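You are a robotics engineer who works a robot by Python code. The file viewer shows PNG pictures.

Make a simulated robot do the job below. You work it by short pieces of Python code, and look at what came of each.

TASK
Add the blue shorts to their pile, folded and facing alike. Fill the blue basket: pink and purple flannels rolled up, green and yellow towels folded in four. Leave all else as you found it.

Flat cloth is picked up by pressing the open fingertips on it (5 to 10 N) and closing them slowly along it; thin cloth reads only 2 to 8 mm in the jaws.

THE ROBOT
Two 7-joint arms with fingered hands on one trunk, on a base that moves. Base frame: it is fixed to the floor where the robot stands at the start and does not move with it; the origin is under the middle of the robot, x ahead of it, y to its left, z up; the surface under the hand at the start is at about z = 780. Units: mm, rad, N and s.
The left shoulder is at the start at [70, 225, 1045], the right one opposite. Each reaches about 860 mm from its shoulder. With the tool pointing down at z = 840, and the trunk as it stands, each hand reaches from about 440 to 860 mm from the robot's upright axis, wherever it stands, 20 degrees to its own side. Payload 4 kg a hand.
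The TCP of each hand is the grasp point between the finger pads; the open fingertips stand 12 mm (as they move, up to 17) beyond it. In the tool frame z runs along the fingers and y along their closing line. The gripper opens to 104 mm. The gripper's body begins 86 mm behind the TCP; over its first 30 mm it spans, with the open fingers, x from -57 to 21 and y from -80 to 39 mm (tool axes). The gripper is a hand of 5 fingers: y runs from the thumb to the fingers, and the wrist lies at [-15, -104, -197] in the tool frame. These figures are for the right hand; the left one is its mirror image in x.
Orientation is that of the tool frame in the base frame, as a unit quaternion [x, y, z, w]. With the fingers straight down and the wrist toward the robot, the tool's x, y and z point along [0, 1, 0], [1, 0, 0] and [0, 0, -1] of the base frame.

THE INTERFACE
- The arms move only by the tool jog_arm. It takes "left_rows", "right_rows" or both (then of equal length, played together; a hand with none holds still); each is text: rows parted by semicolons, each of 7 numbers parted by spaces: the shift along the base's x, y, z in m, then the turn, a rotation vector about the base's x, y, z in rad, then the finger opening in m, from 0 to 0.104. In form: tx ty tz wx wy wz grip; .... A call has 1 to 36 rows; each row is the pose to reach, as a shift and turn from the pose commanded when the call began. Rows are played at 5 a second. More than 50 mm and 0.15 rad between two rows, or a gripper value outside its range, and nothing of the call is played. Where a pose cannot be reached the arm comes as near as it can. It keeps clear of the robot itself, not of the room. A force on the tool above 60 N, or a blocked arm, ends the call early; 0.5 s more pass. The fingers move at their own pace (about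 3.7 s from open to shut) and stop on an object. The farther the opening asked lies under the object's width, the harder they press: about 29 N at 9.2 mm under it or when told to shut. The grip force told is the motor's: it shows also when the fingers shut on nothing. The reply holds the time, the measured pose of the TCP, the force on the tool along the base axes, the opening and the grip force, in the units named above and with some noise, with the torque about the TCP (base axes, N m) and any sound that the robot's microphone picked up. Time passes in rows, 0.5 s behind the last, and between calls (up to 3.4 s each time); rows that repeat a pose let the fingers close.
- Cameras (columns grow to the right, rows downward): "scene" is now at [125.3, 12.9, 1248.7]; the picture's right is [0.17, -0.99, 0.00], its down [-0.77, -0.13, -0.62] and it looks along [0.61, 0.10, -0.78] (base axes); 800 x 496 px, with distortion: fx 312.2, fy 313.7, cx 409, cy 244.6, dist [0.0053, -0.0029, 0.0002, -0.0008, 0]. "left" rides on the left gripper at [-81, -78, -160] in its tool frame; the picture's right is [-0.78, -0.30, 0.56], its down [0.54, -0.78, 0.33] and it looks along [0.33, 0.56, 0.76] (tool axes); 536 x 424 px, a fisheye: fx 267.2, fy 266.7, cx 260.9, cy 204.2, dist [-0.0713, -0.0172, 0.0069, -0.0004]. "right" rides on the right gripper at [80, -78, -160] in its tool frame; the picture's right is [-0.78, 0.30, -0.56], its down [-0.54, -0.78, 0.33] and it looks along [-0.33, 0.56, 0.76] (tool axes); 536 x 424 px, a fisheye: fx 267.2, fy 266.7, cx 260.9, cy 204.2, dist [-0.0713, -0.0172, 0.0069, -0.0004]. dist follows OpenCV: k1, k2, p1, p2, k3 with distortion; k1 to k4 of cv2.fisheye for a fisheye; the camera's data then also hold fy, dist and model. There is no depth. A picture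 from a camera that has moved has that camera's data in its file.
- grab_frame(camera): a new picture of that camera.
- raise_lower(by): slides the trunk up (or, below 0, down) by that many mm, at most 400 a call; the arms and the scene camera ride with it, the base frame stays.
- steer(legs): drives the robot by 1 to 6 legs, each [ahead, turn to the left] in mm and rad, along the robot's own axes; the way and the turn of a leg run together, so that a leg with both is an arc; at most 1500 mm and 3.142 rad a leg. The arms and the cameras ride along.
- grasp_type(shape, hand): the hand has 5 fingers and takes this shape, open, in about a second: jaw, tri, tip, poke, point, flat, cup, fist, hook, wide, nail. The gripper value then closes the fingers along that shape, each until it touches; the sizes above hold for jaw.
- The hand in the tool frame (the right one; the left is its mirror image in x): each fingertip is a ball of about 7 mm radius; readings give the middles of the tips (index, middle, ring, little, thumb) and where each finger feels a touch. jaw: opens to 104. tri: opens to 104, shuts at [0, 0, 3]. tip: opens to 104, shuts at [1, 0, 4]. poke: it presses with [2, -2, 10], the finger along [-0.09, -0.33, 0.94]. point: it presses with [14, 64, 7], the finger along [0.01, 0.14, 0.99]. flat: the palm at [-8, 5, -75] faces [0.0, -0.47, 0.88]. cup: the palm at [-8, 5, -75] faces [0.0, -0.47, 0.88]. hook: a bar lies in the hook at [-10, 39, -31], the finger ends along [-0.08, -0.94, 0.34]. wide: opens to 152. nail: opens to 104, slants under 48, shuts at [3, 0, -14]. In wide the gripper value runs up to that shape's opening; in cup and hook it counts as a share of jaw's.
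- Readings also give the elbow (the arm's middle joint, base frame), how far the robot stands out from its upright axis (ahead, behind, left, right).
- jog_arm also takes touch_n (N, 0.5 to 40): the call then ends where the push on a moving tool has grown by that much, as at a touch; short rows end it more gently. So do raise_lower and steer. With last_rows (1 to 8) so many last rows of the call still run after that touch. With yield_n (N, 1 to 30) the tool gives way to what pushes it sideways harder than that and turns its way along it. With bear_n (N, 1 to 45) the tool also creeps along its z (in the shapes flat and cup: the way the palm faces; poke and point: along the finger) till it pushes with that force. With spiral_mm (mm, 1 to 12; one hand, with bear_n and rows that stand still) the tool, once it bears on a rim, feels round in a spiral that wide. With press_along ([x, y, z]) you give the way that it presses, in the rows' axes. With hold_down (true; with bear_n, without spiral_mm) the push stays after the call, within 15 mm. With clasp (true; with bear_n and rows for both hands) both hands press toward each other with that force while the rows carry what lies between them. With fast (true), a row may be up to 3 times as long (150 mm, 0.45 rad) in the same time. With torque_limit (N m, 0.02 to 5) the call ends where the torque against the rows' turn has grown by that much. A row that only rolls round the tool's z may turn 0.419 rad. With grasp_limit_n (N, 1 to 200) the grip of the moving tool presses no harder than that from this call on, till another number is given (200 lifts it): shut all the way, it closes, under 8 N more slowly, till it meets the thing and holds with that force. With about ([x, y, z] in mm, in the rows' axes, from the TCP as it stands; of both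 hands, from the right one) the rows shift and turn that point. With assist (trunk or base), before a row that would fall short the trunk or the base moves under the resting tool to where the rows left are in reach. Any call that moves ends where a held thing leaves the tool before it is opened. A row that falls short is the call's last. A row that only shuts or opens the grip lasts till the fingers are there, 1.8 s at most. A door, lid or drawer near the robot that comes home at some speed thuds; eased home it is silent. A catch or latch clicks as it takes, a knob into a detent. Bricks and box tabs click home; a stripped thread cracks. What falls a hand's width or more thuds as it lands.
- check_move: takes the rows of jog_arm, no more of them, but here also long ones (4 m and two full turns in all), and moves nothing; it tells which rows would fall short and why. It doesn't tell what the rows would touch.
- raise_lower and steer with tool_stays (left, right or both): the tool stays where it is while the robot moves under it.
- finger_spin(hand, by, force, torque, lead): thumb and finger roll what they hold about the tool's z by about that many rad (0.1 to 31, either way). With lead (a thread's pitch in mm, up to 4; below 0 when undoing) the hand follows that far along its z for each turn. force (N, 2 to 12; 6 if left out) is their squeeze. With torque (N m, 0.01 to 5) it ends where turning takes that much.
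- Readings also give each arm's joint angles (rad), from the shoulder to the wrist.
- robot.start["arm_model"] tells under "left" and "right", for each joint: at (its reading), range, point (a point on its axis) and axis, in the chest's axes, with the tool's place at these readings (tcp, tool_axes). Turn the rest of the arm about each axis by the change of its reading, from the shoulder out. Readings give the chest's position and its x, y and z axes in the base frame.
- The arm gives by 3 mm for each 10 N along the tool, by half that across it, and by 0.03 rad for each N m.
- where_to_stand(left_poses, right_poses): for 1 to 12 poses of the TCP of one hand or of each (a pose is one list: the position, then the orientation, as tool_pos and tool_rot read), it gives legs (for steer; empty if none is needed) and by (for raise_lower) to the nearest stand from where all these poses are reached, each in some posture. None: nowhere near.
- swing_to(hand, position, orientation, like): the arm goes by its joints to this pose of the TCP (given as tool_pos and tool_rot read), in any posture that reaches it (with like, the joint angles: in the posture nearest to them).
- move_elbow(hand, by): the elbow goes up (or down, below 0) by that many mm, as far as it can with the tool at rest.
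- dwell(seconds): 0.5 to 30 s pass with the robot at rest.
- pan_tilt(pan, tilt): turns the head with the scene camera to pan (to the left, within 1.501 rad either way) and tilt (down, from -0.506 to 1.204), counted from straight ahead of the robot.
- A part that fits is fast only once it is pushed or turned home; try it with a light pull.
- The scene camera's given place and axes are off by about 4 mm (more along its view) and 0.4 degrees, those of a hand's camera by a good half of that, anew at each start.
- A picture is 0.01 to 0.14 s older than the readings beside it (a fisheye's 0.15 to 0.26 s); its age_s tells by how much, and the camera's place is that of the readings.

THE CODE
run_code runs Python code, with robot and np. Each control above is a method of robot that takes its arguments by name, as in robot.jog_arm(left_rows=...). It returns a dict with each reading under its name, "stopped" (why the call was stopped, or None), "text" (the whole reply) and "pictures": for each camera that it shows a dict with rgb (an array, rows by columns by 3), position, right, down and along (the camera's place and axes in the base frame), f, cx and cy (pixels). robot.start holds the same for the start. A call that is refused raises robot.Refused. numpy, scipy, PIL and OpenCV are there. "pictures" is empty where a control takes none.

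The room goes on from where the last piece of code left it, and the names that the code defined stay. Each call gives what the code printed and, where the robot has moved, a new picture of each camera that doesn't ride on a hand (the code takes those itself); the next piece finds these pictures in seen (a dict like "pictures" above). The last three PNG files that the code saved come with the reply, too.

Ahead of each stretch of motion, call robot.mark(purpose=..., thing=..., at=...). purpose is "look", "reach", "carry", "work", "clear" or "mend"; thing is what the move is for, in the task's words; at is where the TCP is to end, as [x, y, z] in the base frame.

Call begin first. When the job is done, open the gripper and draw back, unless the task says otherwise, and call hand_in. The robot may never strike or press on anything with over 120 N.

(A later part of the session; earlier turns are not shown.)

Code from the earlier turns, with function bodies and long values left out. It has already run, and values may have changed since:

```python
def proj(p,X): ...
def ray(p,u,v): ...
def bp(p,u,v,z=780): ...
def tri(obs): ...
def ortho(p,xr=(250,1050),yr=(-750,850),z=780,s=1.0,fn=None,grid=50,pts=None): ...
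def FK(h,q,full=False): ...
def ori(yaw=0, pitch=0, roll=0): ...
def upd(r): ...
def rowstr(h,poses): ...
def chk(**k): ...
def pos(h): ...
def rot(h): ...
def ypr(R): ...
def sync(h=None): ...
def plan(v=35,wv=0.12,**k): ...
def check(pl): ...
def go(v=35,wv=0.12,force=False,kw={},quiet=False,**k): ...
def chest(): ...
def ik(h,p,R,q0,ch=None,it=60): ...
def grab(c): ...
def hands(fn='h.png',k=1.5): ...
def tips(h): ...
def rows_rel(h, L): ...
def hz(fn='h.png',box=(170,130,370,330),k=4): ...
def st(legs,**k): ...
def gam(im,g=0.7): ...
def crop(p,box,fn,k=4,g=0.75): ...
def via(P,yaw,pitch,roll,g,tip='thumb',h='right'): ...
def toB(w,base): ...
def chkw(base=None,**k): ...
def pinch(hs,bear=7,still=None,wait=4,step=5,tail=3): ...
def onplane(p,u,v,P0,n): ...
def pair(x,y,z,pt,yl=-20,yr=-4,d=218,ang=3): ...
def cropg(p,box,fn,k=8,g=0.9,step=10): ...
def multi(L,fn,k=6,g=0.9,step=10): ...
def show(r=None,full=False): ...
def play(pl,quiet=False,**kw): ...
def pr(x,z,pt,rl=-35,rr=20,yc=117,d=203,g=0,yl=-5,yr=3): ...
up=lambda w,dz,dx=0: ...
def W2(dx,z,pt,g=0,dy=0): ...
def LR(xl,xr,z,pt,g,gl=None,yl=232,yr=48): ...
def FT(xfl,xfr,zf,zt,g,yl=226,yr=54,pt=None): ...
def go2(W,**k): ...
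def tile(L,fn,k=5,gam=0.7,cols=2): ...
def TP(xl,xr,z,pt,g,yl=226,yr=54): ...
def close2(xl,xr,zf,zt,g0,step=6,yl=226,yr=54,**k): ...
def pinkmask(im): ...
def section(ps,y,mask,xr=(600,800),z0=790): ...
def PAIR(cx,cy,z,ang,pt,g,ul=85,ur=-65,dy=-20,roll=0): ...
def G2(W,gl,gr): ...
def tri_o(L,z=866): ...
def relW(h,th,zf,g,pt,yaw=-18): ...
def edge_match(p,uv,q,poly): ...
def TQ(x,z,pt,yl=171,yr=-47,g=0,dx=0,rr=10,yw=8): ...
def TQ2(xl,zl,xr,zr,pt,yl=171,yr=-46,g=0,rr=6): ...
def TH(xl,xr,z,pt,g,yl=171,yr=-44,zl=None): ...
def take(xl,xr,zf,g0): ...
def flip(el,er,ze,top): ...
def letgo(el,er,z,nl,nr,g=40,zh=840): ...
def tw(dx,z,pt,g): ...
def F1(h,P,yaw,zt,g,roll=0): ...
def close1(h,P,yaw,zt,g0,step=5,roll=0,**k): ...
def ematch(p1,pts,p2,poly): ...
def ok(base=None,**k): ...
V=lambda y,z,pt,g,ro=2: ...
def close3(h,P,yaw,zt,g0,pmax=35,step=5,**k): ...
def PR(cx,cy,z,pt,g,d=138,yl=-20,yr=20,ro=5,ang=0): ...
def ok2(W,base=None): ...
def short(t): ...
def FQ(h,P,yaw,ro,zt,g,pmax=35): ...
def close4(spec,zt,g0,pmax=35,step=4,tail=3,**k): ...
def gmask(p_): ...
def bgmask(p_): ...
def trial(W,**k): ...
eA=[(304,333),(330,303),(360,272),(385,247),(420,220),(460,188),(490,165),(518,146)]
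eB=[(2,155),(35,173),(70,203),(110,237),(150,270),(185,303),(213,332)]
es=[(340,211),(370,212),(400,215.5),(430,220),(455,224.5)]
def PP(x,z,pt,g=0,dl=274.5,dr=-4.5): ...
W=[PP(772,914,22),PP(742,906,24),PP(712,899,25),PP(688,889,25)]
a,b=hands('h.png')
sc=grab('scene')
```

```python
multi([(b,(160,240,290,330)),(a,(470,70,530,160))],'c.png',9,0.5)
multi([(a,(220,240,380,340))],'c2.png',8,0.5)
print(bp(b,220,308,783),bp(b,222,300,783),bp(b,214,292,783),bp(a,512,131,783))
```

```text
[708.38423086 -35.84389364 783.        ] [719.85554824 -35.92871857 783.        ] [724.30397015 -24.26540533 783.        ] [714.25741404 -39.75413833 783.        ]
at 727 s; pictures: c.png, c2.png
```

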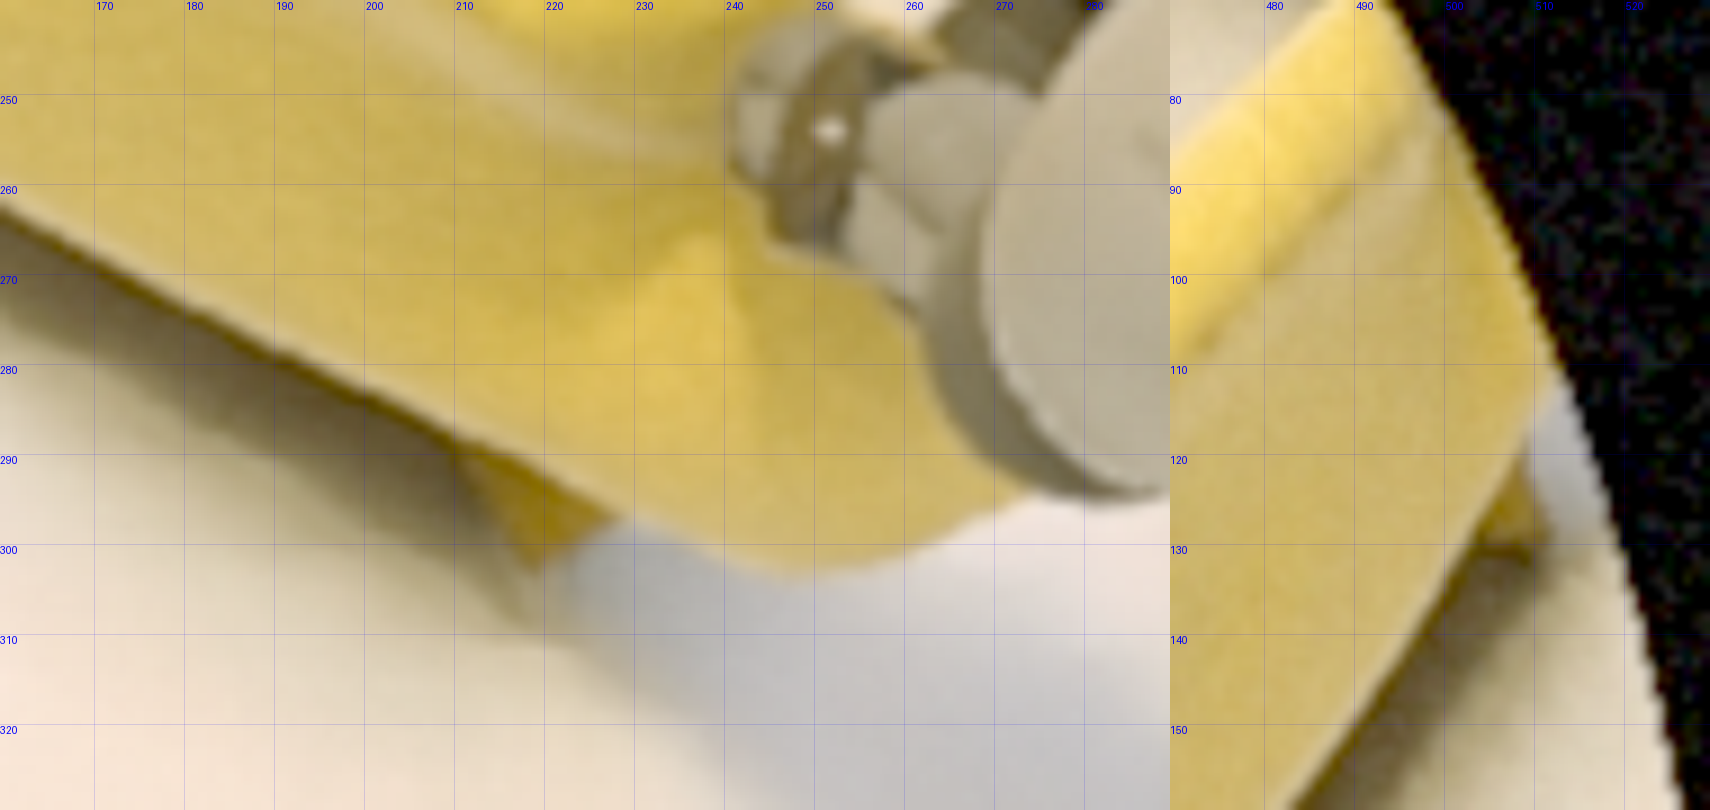

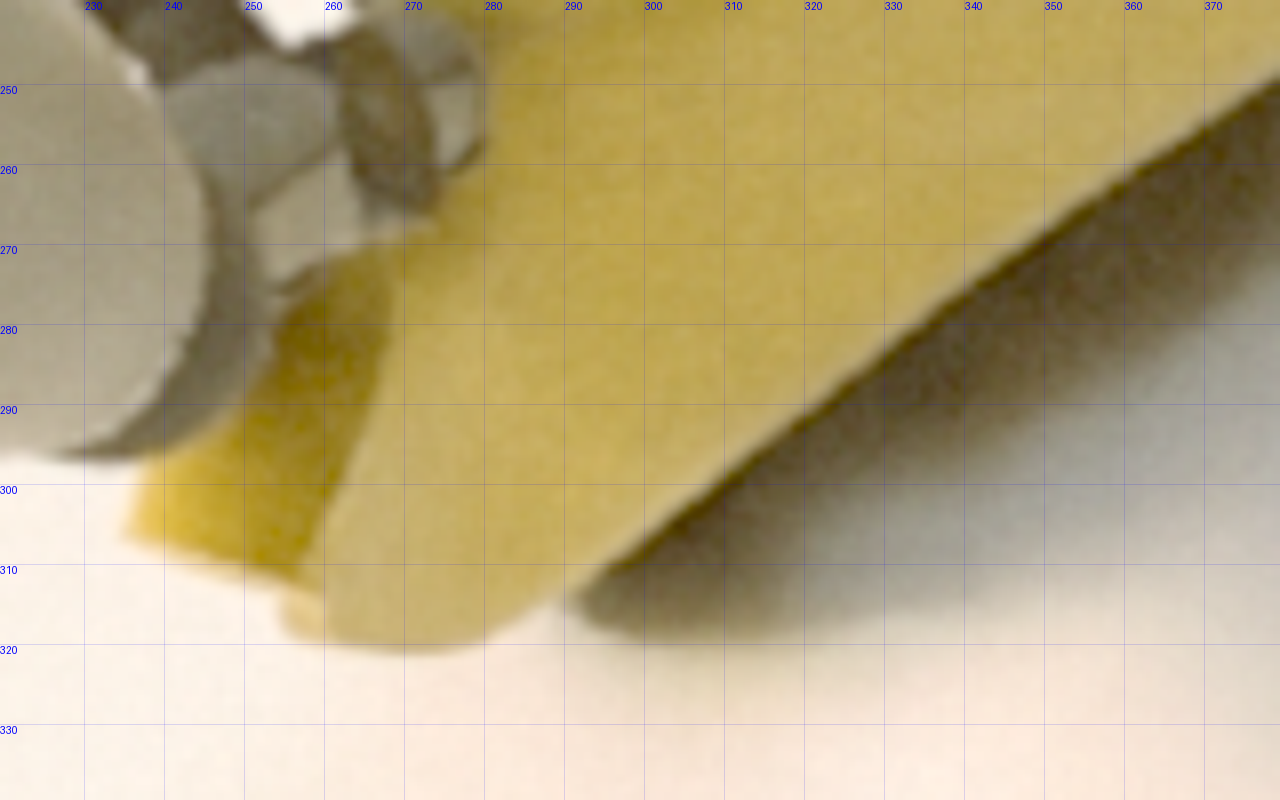

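```python
W=[((682,274,893,-3,25,0,0),(688,-3,920,24,27,0,0))]
print(trial(W))
r=go2(W,v=9,wv=0.08)
a,b=hands('h.png')
multi([(b,(140,220,300,350)),(a,(460,70,536,190))],'c.png',7,0.5)
```

```text
OK
left [681.6, 274.5, 892.4] ypr [-3.0, 25.0, 0.0] w 0.0 gf 28.9 F [-1.0, -1.8, -2.0] elb [290.0, 521.0, 1049.0] q [1.58, 1.11, -1.65, 2.05, 0.56, -0.89, 1.23]
right [687.4, -3.6, 918.7] ypr [24.0, 27.0, -0.0] w 0.0 gf 29.2 F [0.4, 2.5, -1.3] elb [452.0, -361.0, 1180.0] q [2.08, 0.54, -2.17, 2.04, 0.5, -0.85, 1.8]
t 728.3 base [93.5, -6.2, 0.073] chest z 1048.5
at 729 s; pictures: scene, h.png, c.png
```

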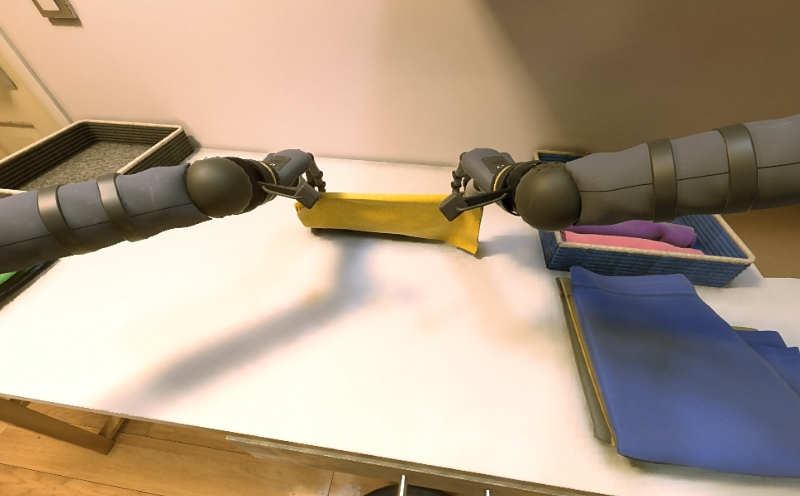

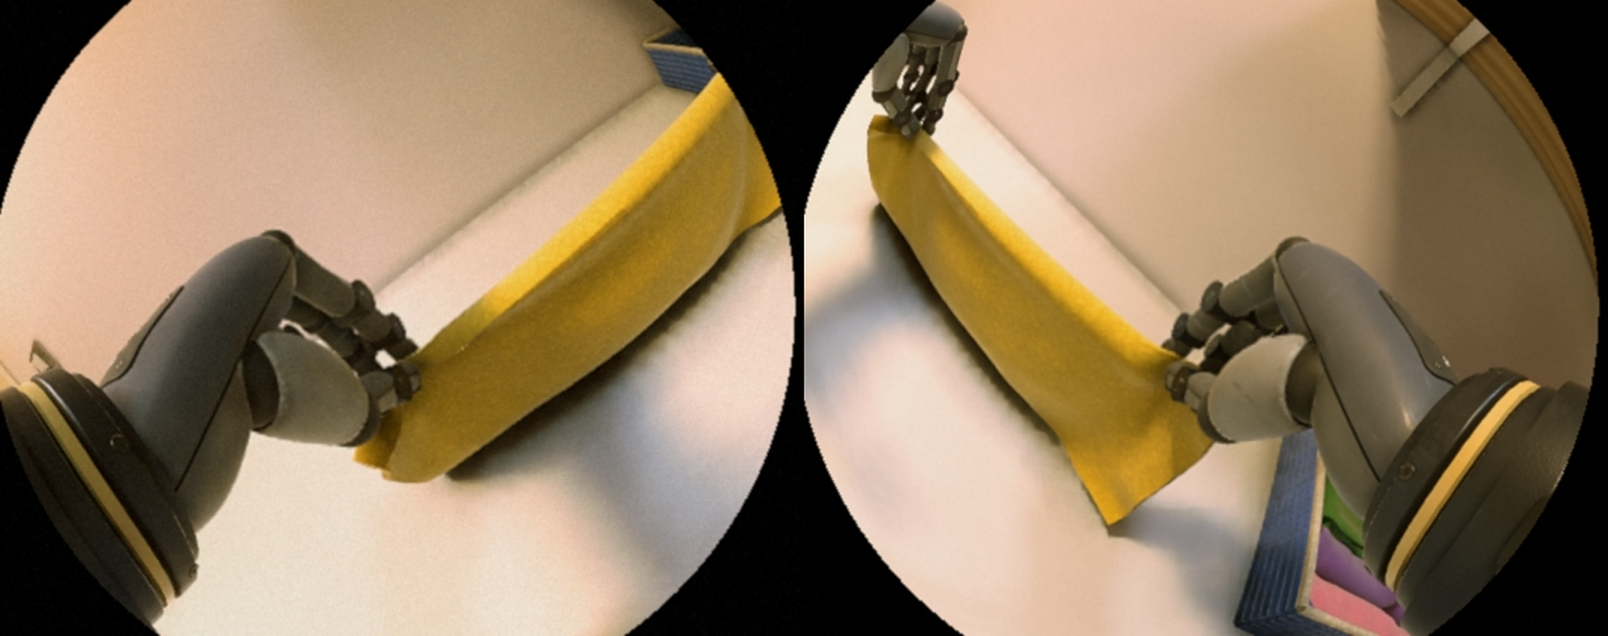

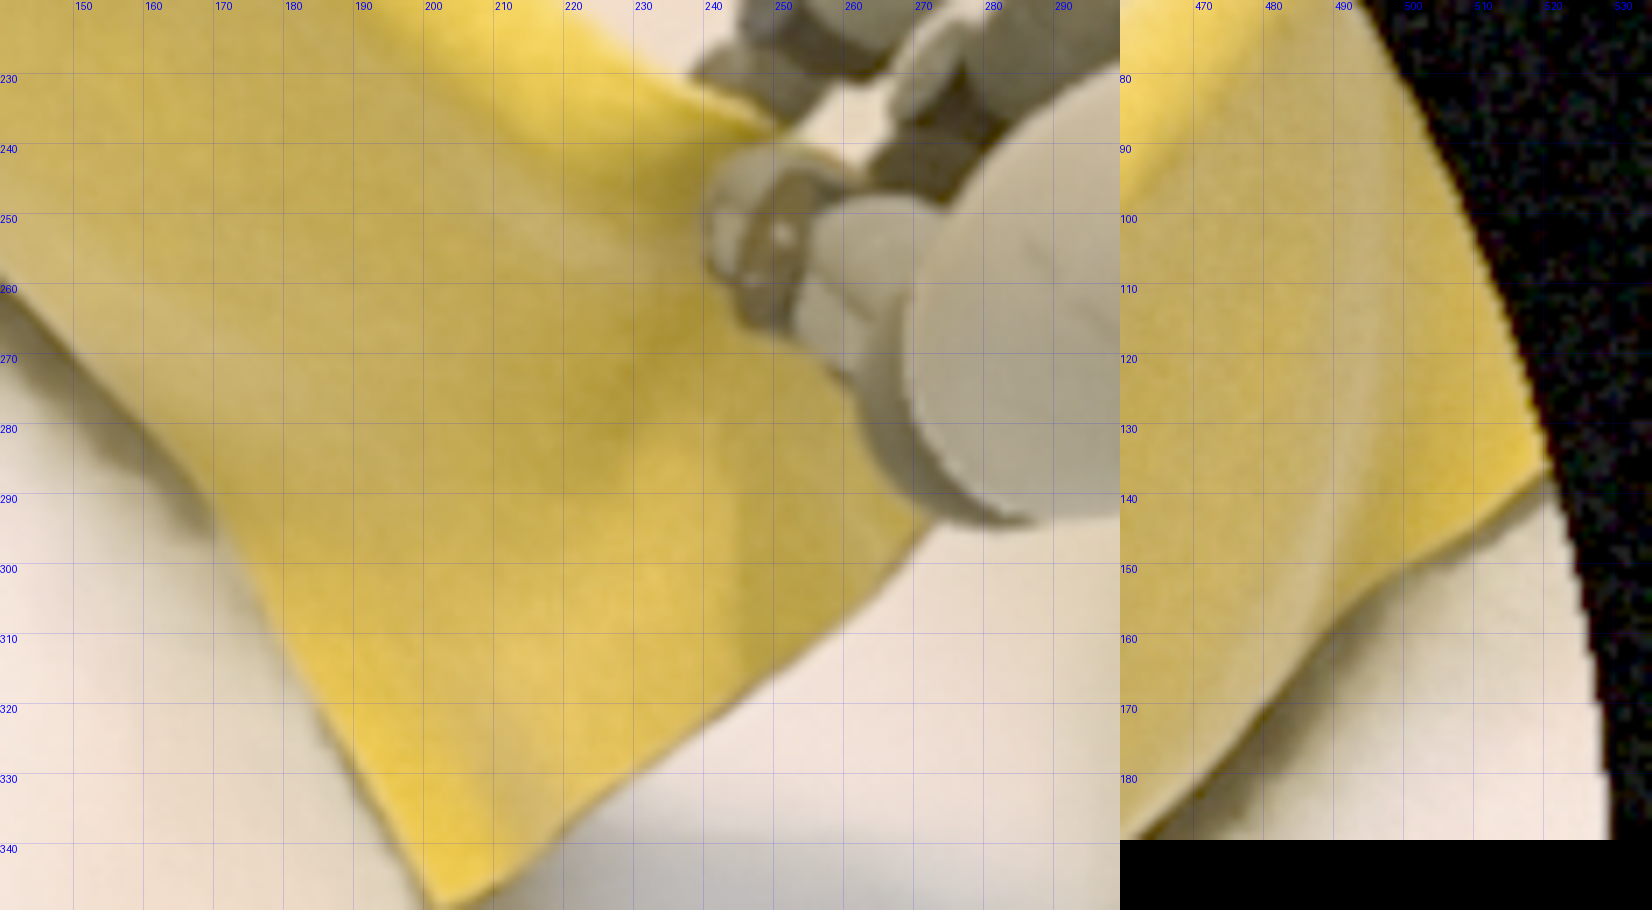

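```python
for y_,p_,r_ in [(38,30,-22),(30,30,-22),(30,25,-15)]:
    W=[((682,274,893,-3,25,0,0),(688,-2,924,y_,p_,r_,0))]
    t=trial(W); print(y_,p_,r_,t)
    if t=='OK': break
if t=='OK':
    r=go2(W,v=9,wv=0.08)
    a,b=hands('h.png'); sc=grab('scene')
    multi([(sc,(290,160,510,280))],'c3.png',7,0.8)
```

```text
38 30 -22 OK
left [682.3, 274.6, 892.4] ypr [-3.0, 25.0, -0.0] w 0.0 gf 29.0 F [-1.1, -0.9, 0.4] elb [290.0, 522.0, 1049.0] q [1.58, 1.11, -1.65, 2.05, 0.55, -0.89, 1.23]
right [688.2, -1.8, 923.8] ypr [38.0, 30.0, -22.0] w 0.0 gf 29.2 F [-0.3, -0.2, -0.8] elb [459.1, -334.0, 1189.0] q [2.09, 0.45, -2.21, 2.07, 0.37, -1.03, 1.66]
t 731.1 base [93.5, -6.2, 0.073] chest z 1048.8
at 731 s; pictures: scene, h.png, c3.png
```

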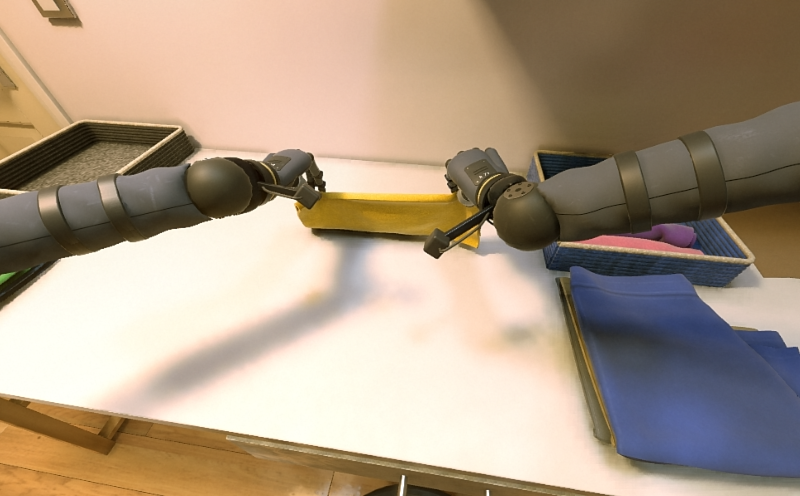

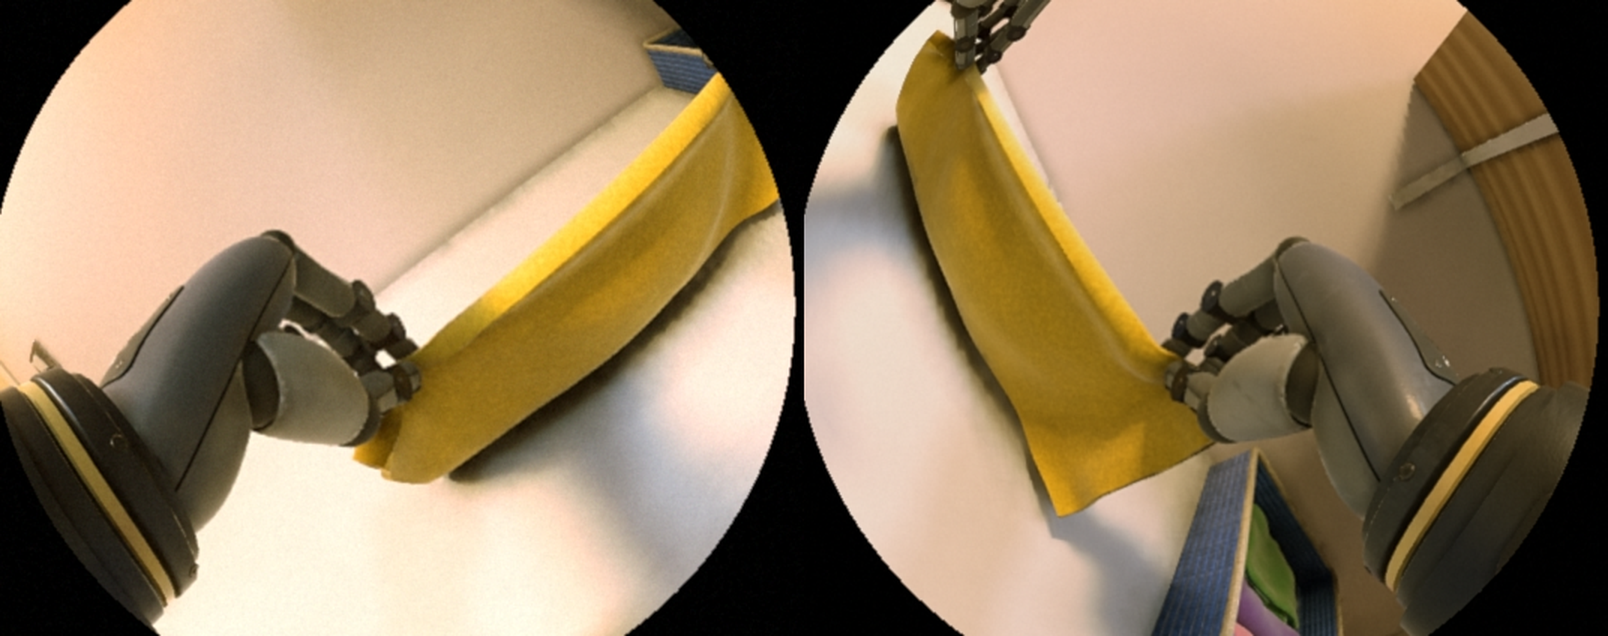

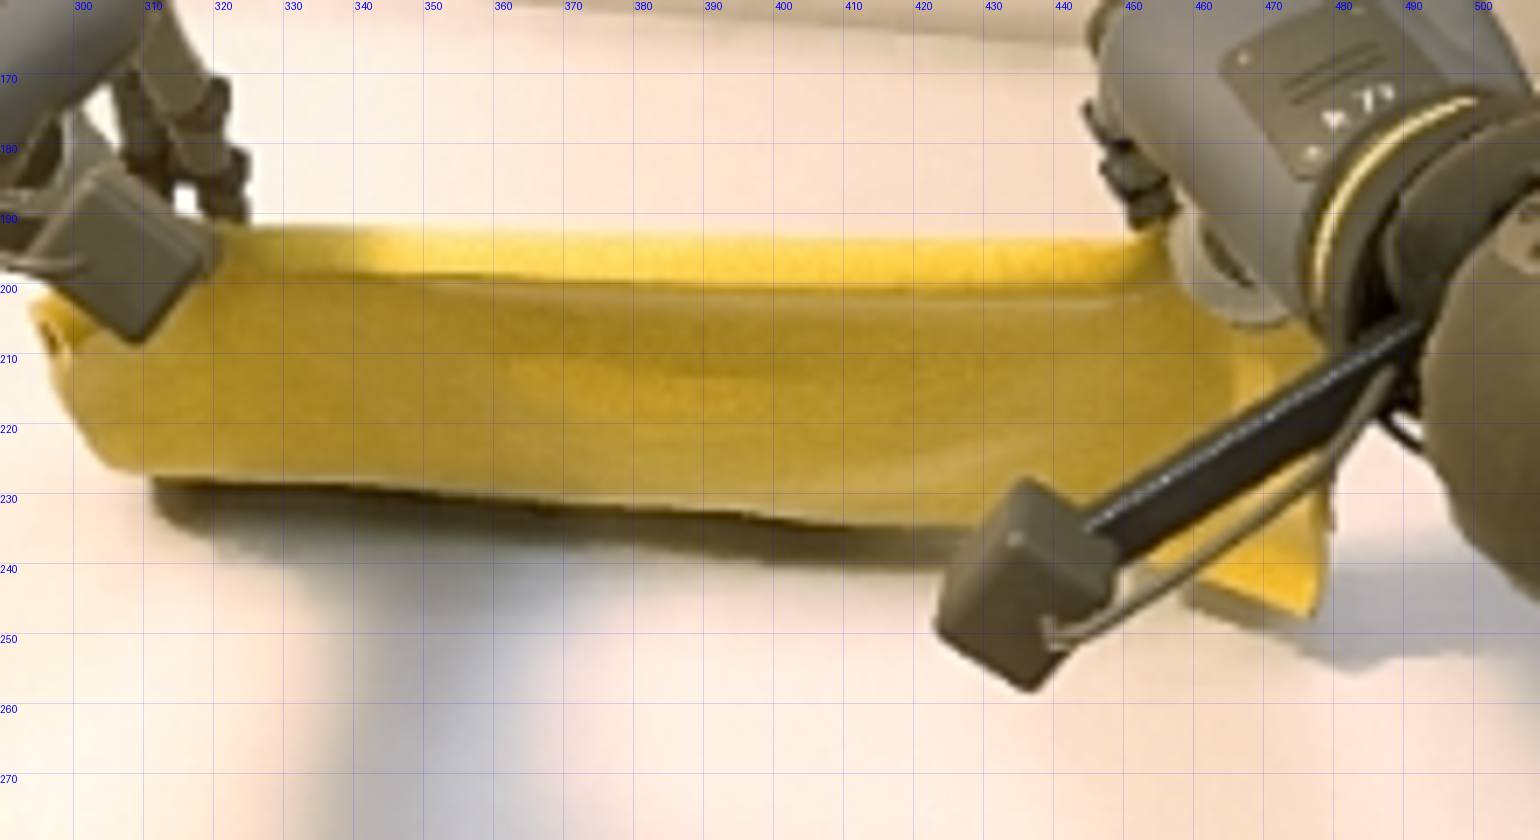

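```python
W=[((672,274,885,-3,25,0,0),(682,-2,913,38,30,-22,0)),((655,274,870,-3,25,0,0),(652,-2,903,36,30,-20,0))]
print(trial(W+[((630,274,838,-3,25,0,0),(625,-2,860,20,28,-10,0)),((612,274,804,-3,22,0,0),(612,-3,804,6,22,0,0))]))
r=go2(W,v=9,wv=0.08)
a,b=hands('h.png'); sc=grab('scene')
multi([(b,(120,220,300,360))],'c.png',7,0.5)
```

```text
OK
left [654.8, 274.2, 870.3] ypr [-3.0, 25.0, -0.0] w 0.0 gf 28.9 F [-1.4, -2.0, 0.4] elb [272.0, 530.0, 1039.0] q [1.51, 1.17, -1.66, 2.14, 0.46, -0.89, 1.28]
right [652.5, -2.6, 903.2] ypr [36.0, 30.0, -20.0] w 0.0 gf 29.4 F [1.1, 2.2, -1.0] elb [466.0, -334.0, 1176.0] q [2.04, 0.45, -2.18, 2.18, 0.34, -1.17, 1.7]
t 732.8 base [93.5, -6.2, 0.073] chest z 1048.8
at 733 s; pictures: scene, h.png, c.png
```

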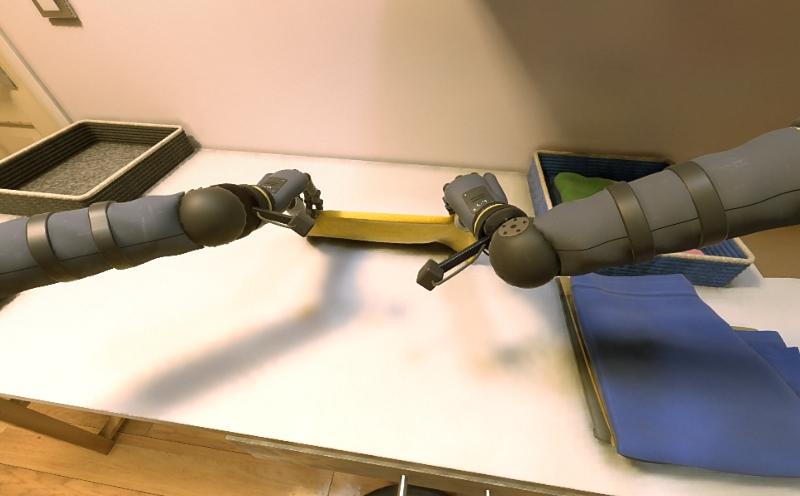

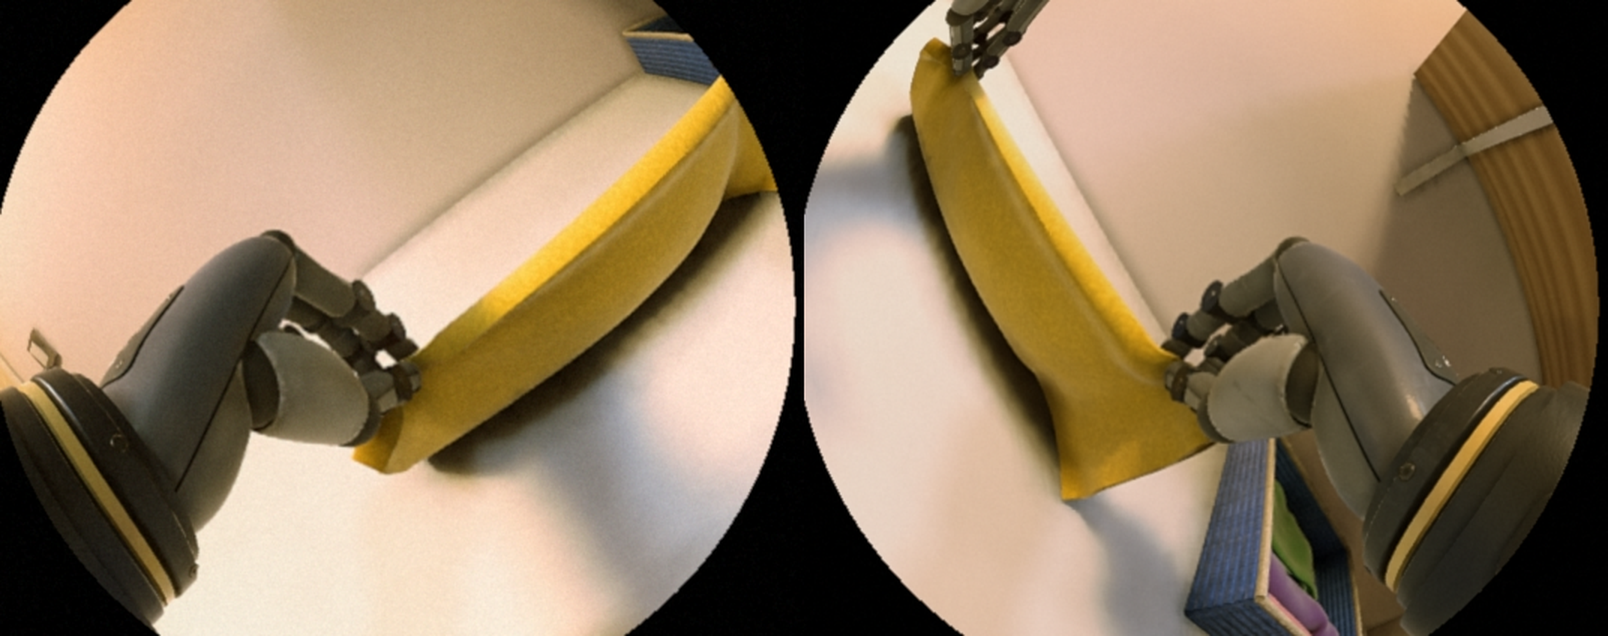

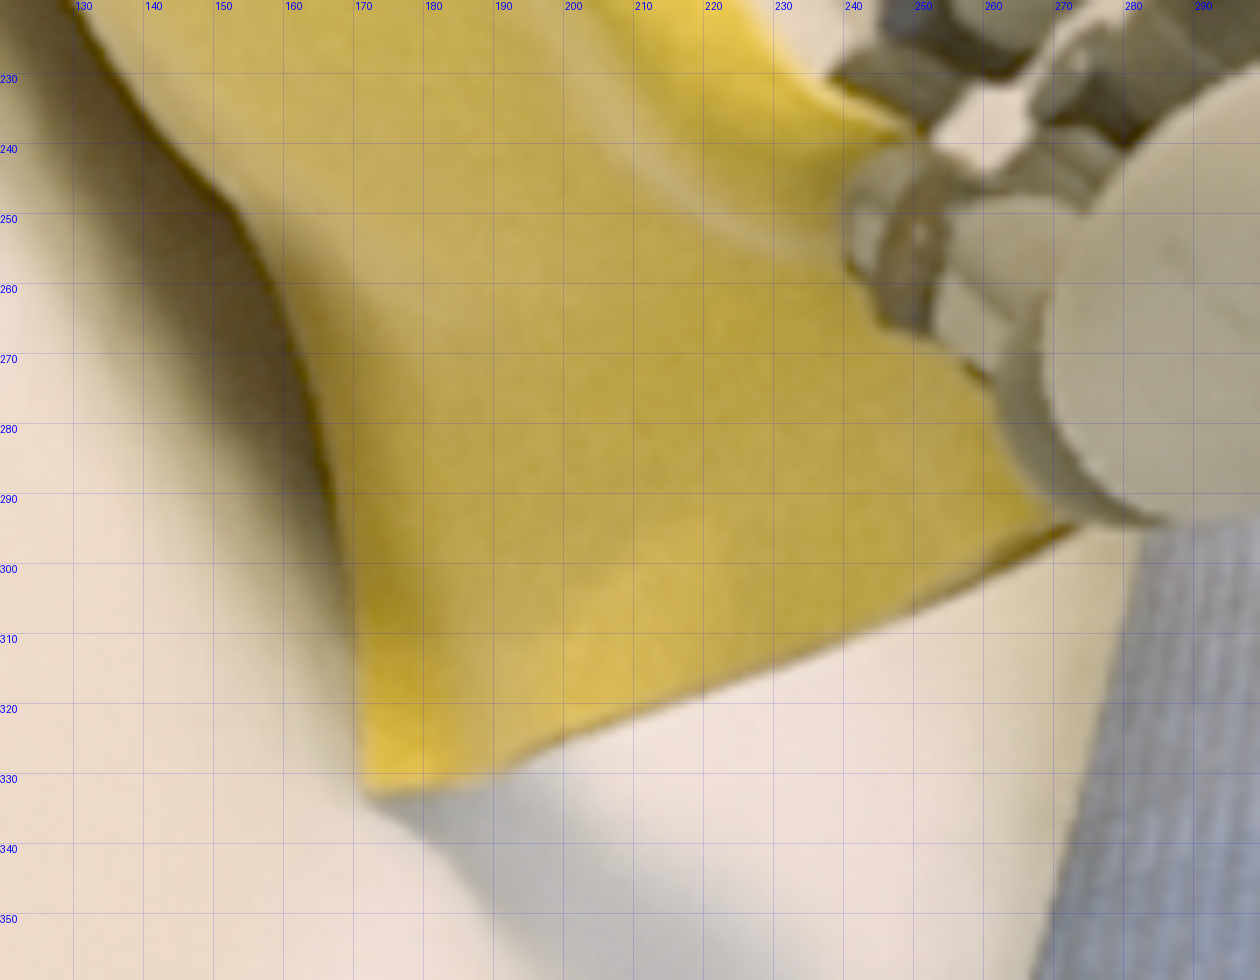

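```python
for y_,p_,r_ in [(62,35,-25),(55,30,-25),(50,30,-20)]:
    W=[((640,274,858,-3,25,0,0),(625,0,899,y_,p_,r_,0))]
    t=trial(W); print(y_,p_,r_,t)
    if t=='OK': break
if t=='OK':
    r=go2(W,v=9,wv=0.08)
    a,b=hands('h.png'); sc=grab('scene')
    multi([(b,(100,200,300,380))],'c.png',6,0.5)
```

```text
62 35 -25 OK
left [640.1, 273.7, 858.7] ypr [-3.0, 25.0, -0.0] w 0.0 gf 28.8 F [-1.7, -1.6, -1.1] elb [264.0, 533.0, 1038.0] q [1.51, 1.19, -1.7, 2.19, 0.4, -0.9, 1.34]
right [624.8, -0.3, 898.1] ypr [62.0, 35.0, -25.0] w 0.0 gf 29.0 F [-0.2, 1.1, -2.2] elb [441.0, -413.0, 1129.0] q [1.93, 0.72, -2.2, 2.26, -0.13, -0.78, 1.61]
t 734.6 base [93.5, -6.2, 0.073] chest z 1048.1
at 735 s; pictures: scene, h.png, c.png
```

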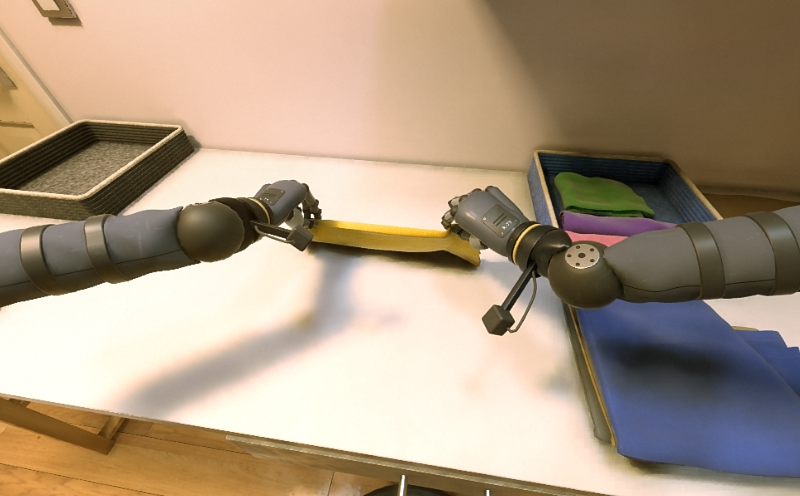

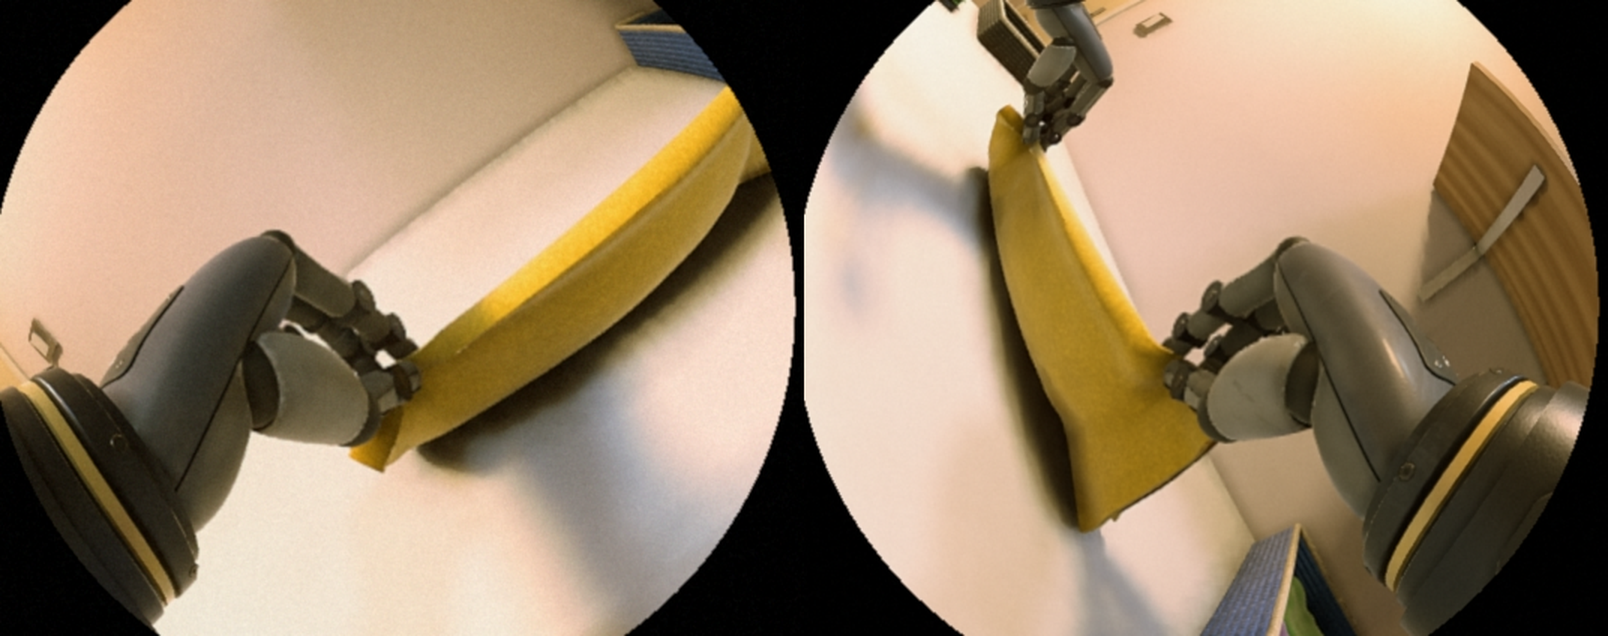

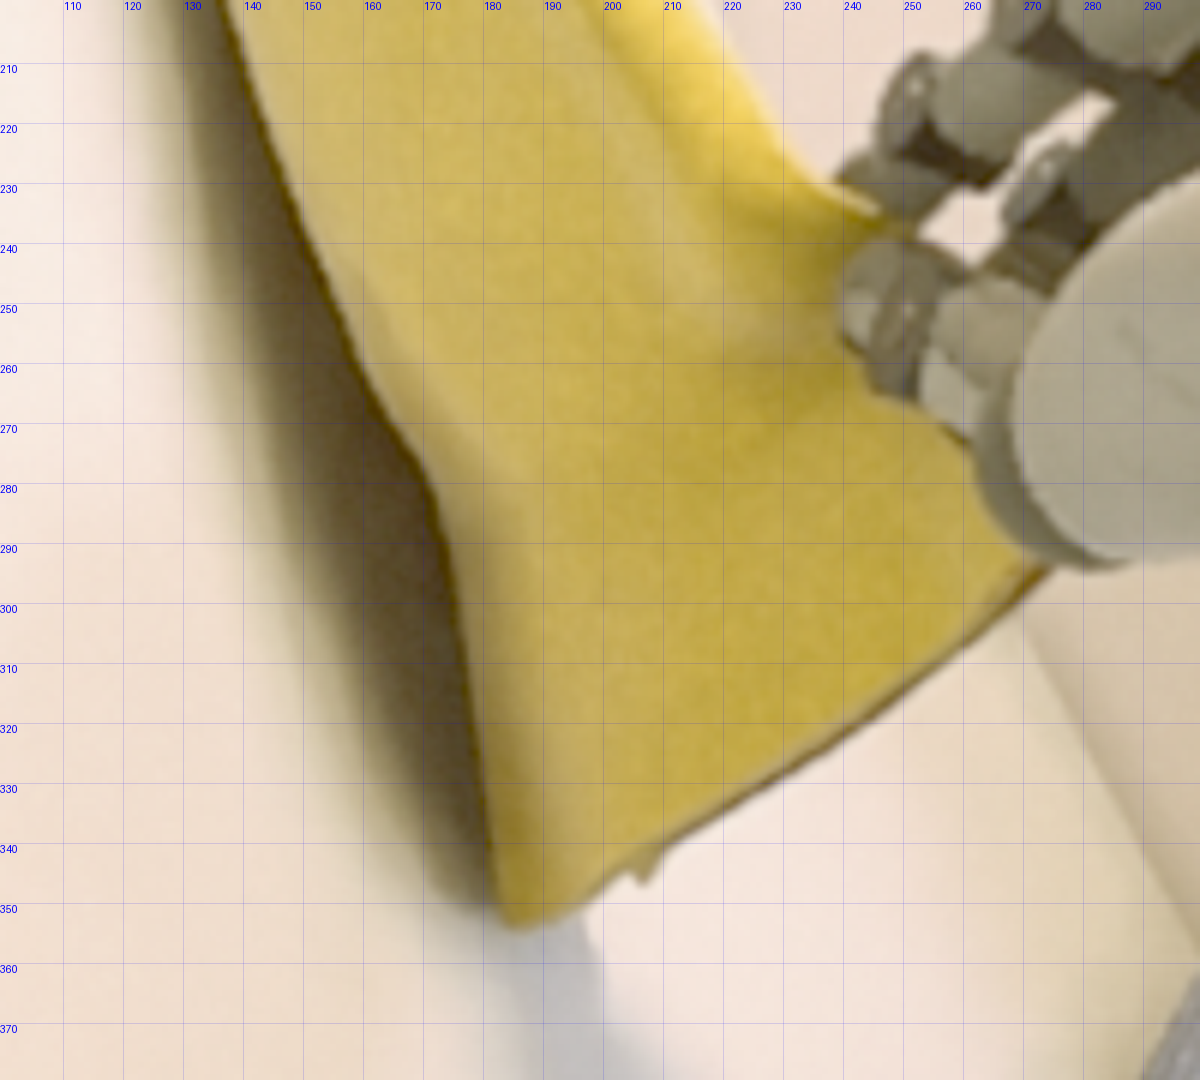

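```python
W=[((622,274,842,-3,25,0,0),(600,0,888,60,35,-24,0)),((608,274,828,-3,25,0,0),(585,0,868,50,33,-18,0))]
W2=[((596,274,812,-3,23,0,0),(578,-2,832,28,26,-6,0)),((590,274,803,-3,22,0,0),(580,-3,804,12,20,3,0))]
print(trial(W),trial(W+W2))
r=go2(W,v=9,wv=0.08)
a,b=hands('h.png'); sc=grab('scene')
multi([(b,(100,200,300,380))],'c.png',6,0.5)
```

```text
OK OK
left [608.0, 274.4, 827.4] ypr [-3.0, 25.0, -0.0] w 0.0 gf 29.5 F [-1.0, -3.5, 1.7] elb [245.0, 539.0, 1026.0] q [1.41, 1.25, -1.72, 2.27, 0.24, -0.91, 1.44]
right [584.9, 0.4, 868.9] ypr [50.0, 33.0, -18.0] w 0.0 gf 28.4 F [0.8, 1.4, 0.4] elb [459.0, -391.0, 1116.0] q [1.86, 0.65, -2.19, 2.37, -0.05, -1.06, 1.67]
t 736.3 base [93.5, -6.2, 0.073] chest z 1048.9
at 736 s; pictures: scene, h.png, c.png
```

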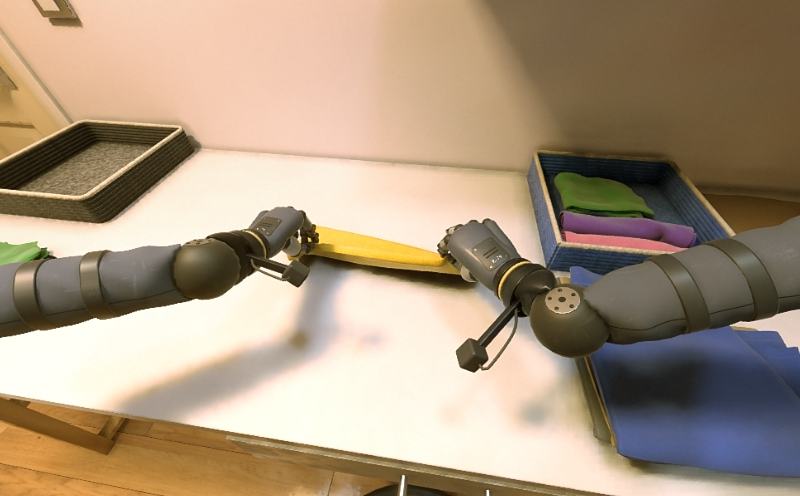

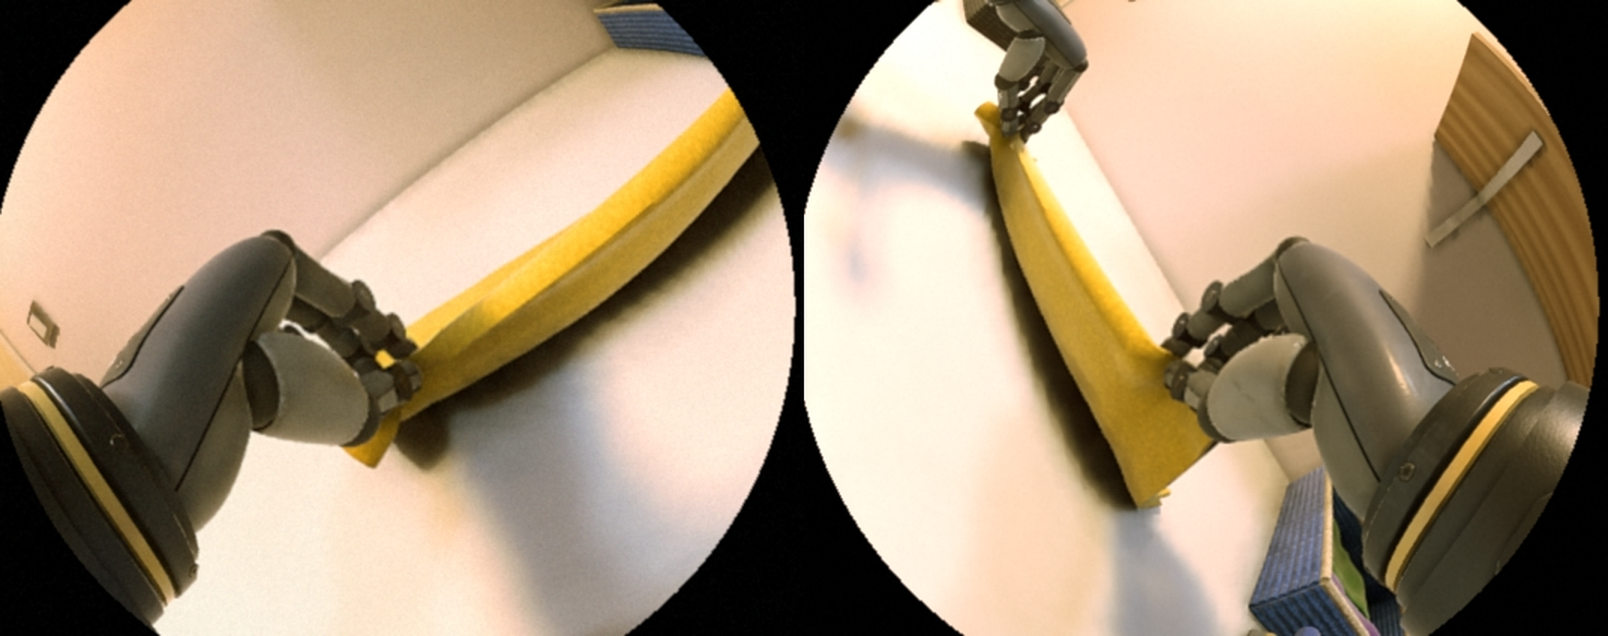

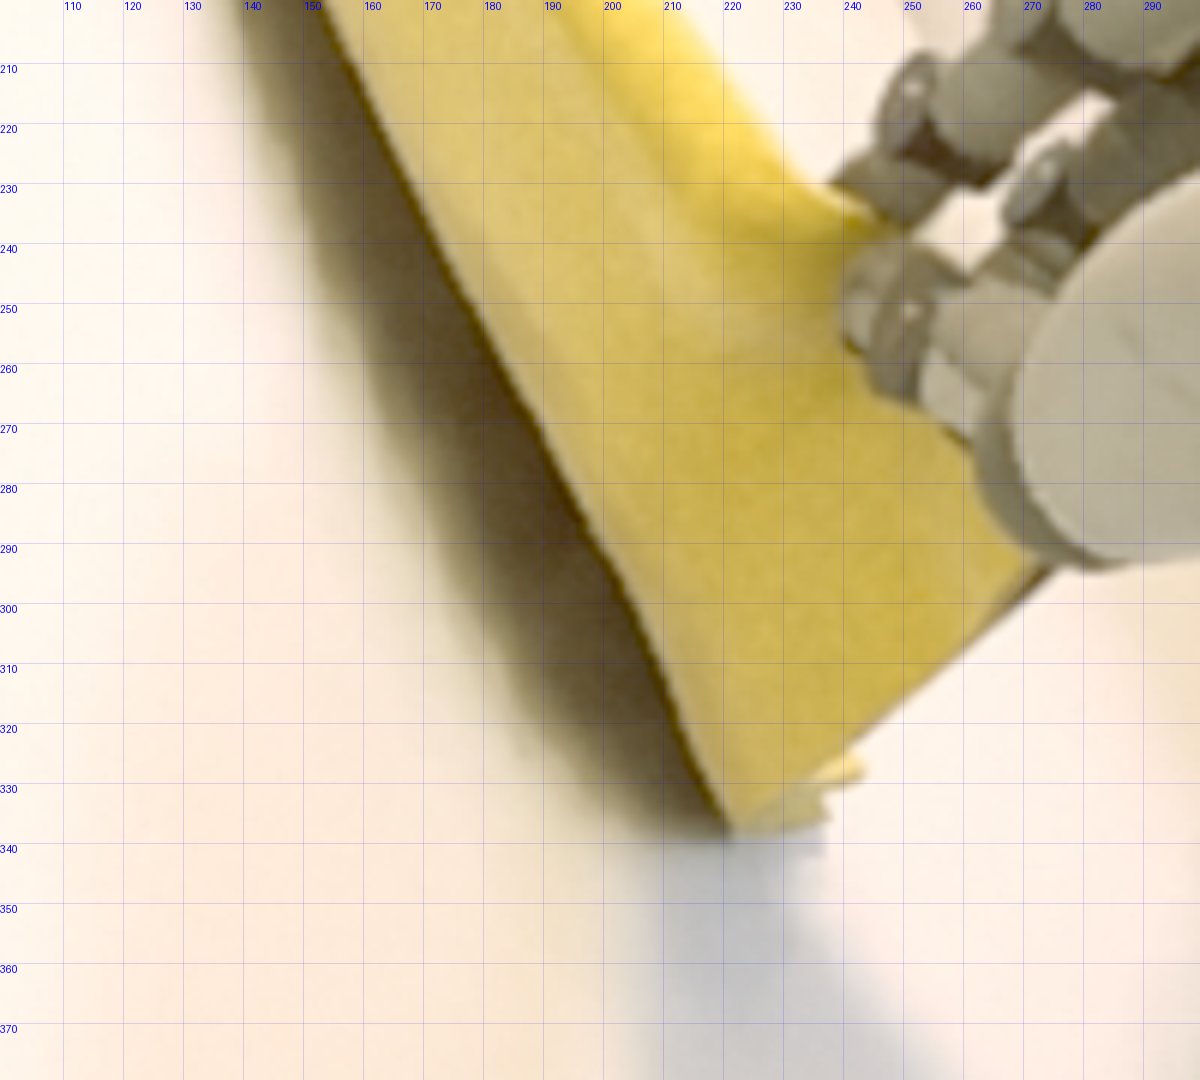

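```python
print(bp(b,236,335,784),bp(b,243,328,790))
for xe,ya,pe in [(548,10,22),(548,10,12),(555,10,12),(555,20,15),(562,15,15)]:
    W2=[((596,274,812,-3,23,0,0),(xe+10,0,836,30,26,-6,0)),((584,272,803,-5,22,0,0),(xe,-2,804,ya,pe,3,0))]
    W3=[(via((594,272,803),-5,10,0,36,'mid','left'),via((xe+10,-2,804),ya,8,3,36,'mid'))]
    print(xe,ya,pe,trial(W2),'|',trial(W2+W3))
```

```text
[636.94641613 -54.76493067 784.        ] [646.94788971 -52.09133356 790.        ]
548 10 22 OK | OK
548 10 12 OK | OK
555 10 12 OK | OK
555 20 15 OK | OK
562 15 15 OK | OK
at 736 s; pictures: scene
```

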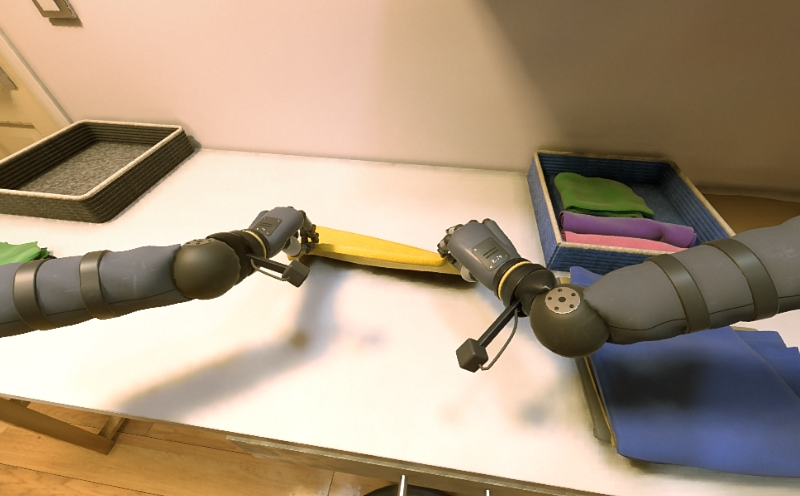

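```python
for xe,ya,pe in [(530,10,18),(530,10,10),(530,15,5),(536,10,12),(540,10,15)]:
    W2=[((590,273,812,-3,23,0,0),(xe+18,1,838,30,24,-6,0)),((570,271,803,-6,20,0,0),(xe,-1,804,ya,pe,3,0))]
    W3=[(via((580,271,803),-6,8,0,34,'mid','left'),via((xe+10,-1,804),ya,5,3,34,'mid'))]
    print(xe,ya,pe,trial(W2),'|',trial(W2+W3))
```

```text
530 10 18 OK | OK
530 10 10 OK | OK
530 15 5 OK | OK
536 10 12 OK | OK
540 10 15 OK | OK
at 736 s; pictures: scene
```

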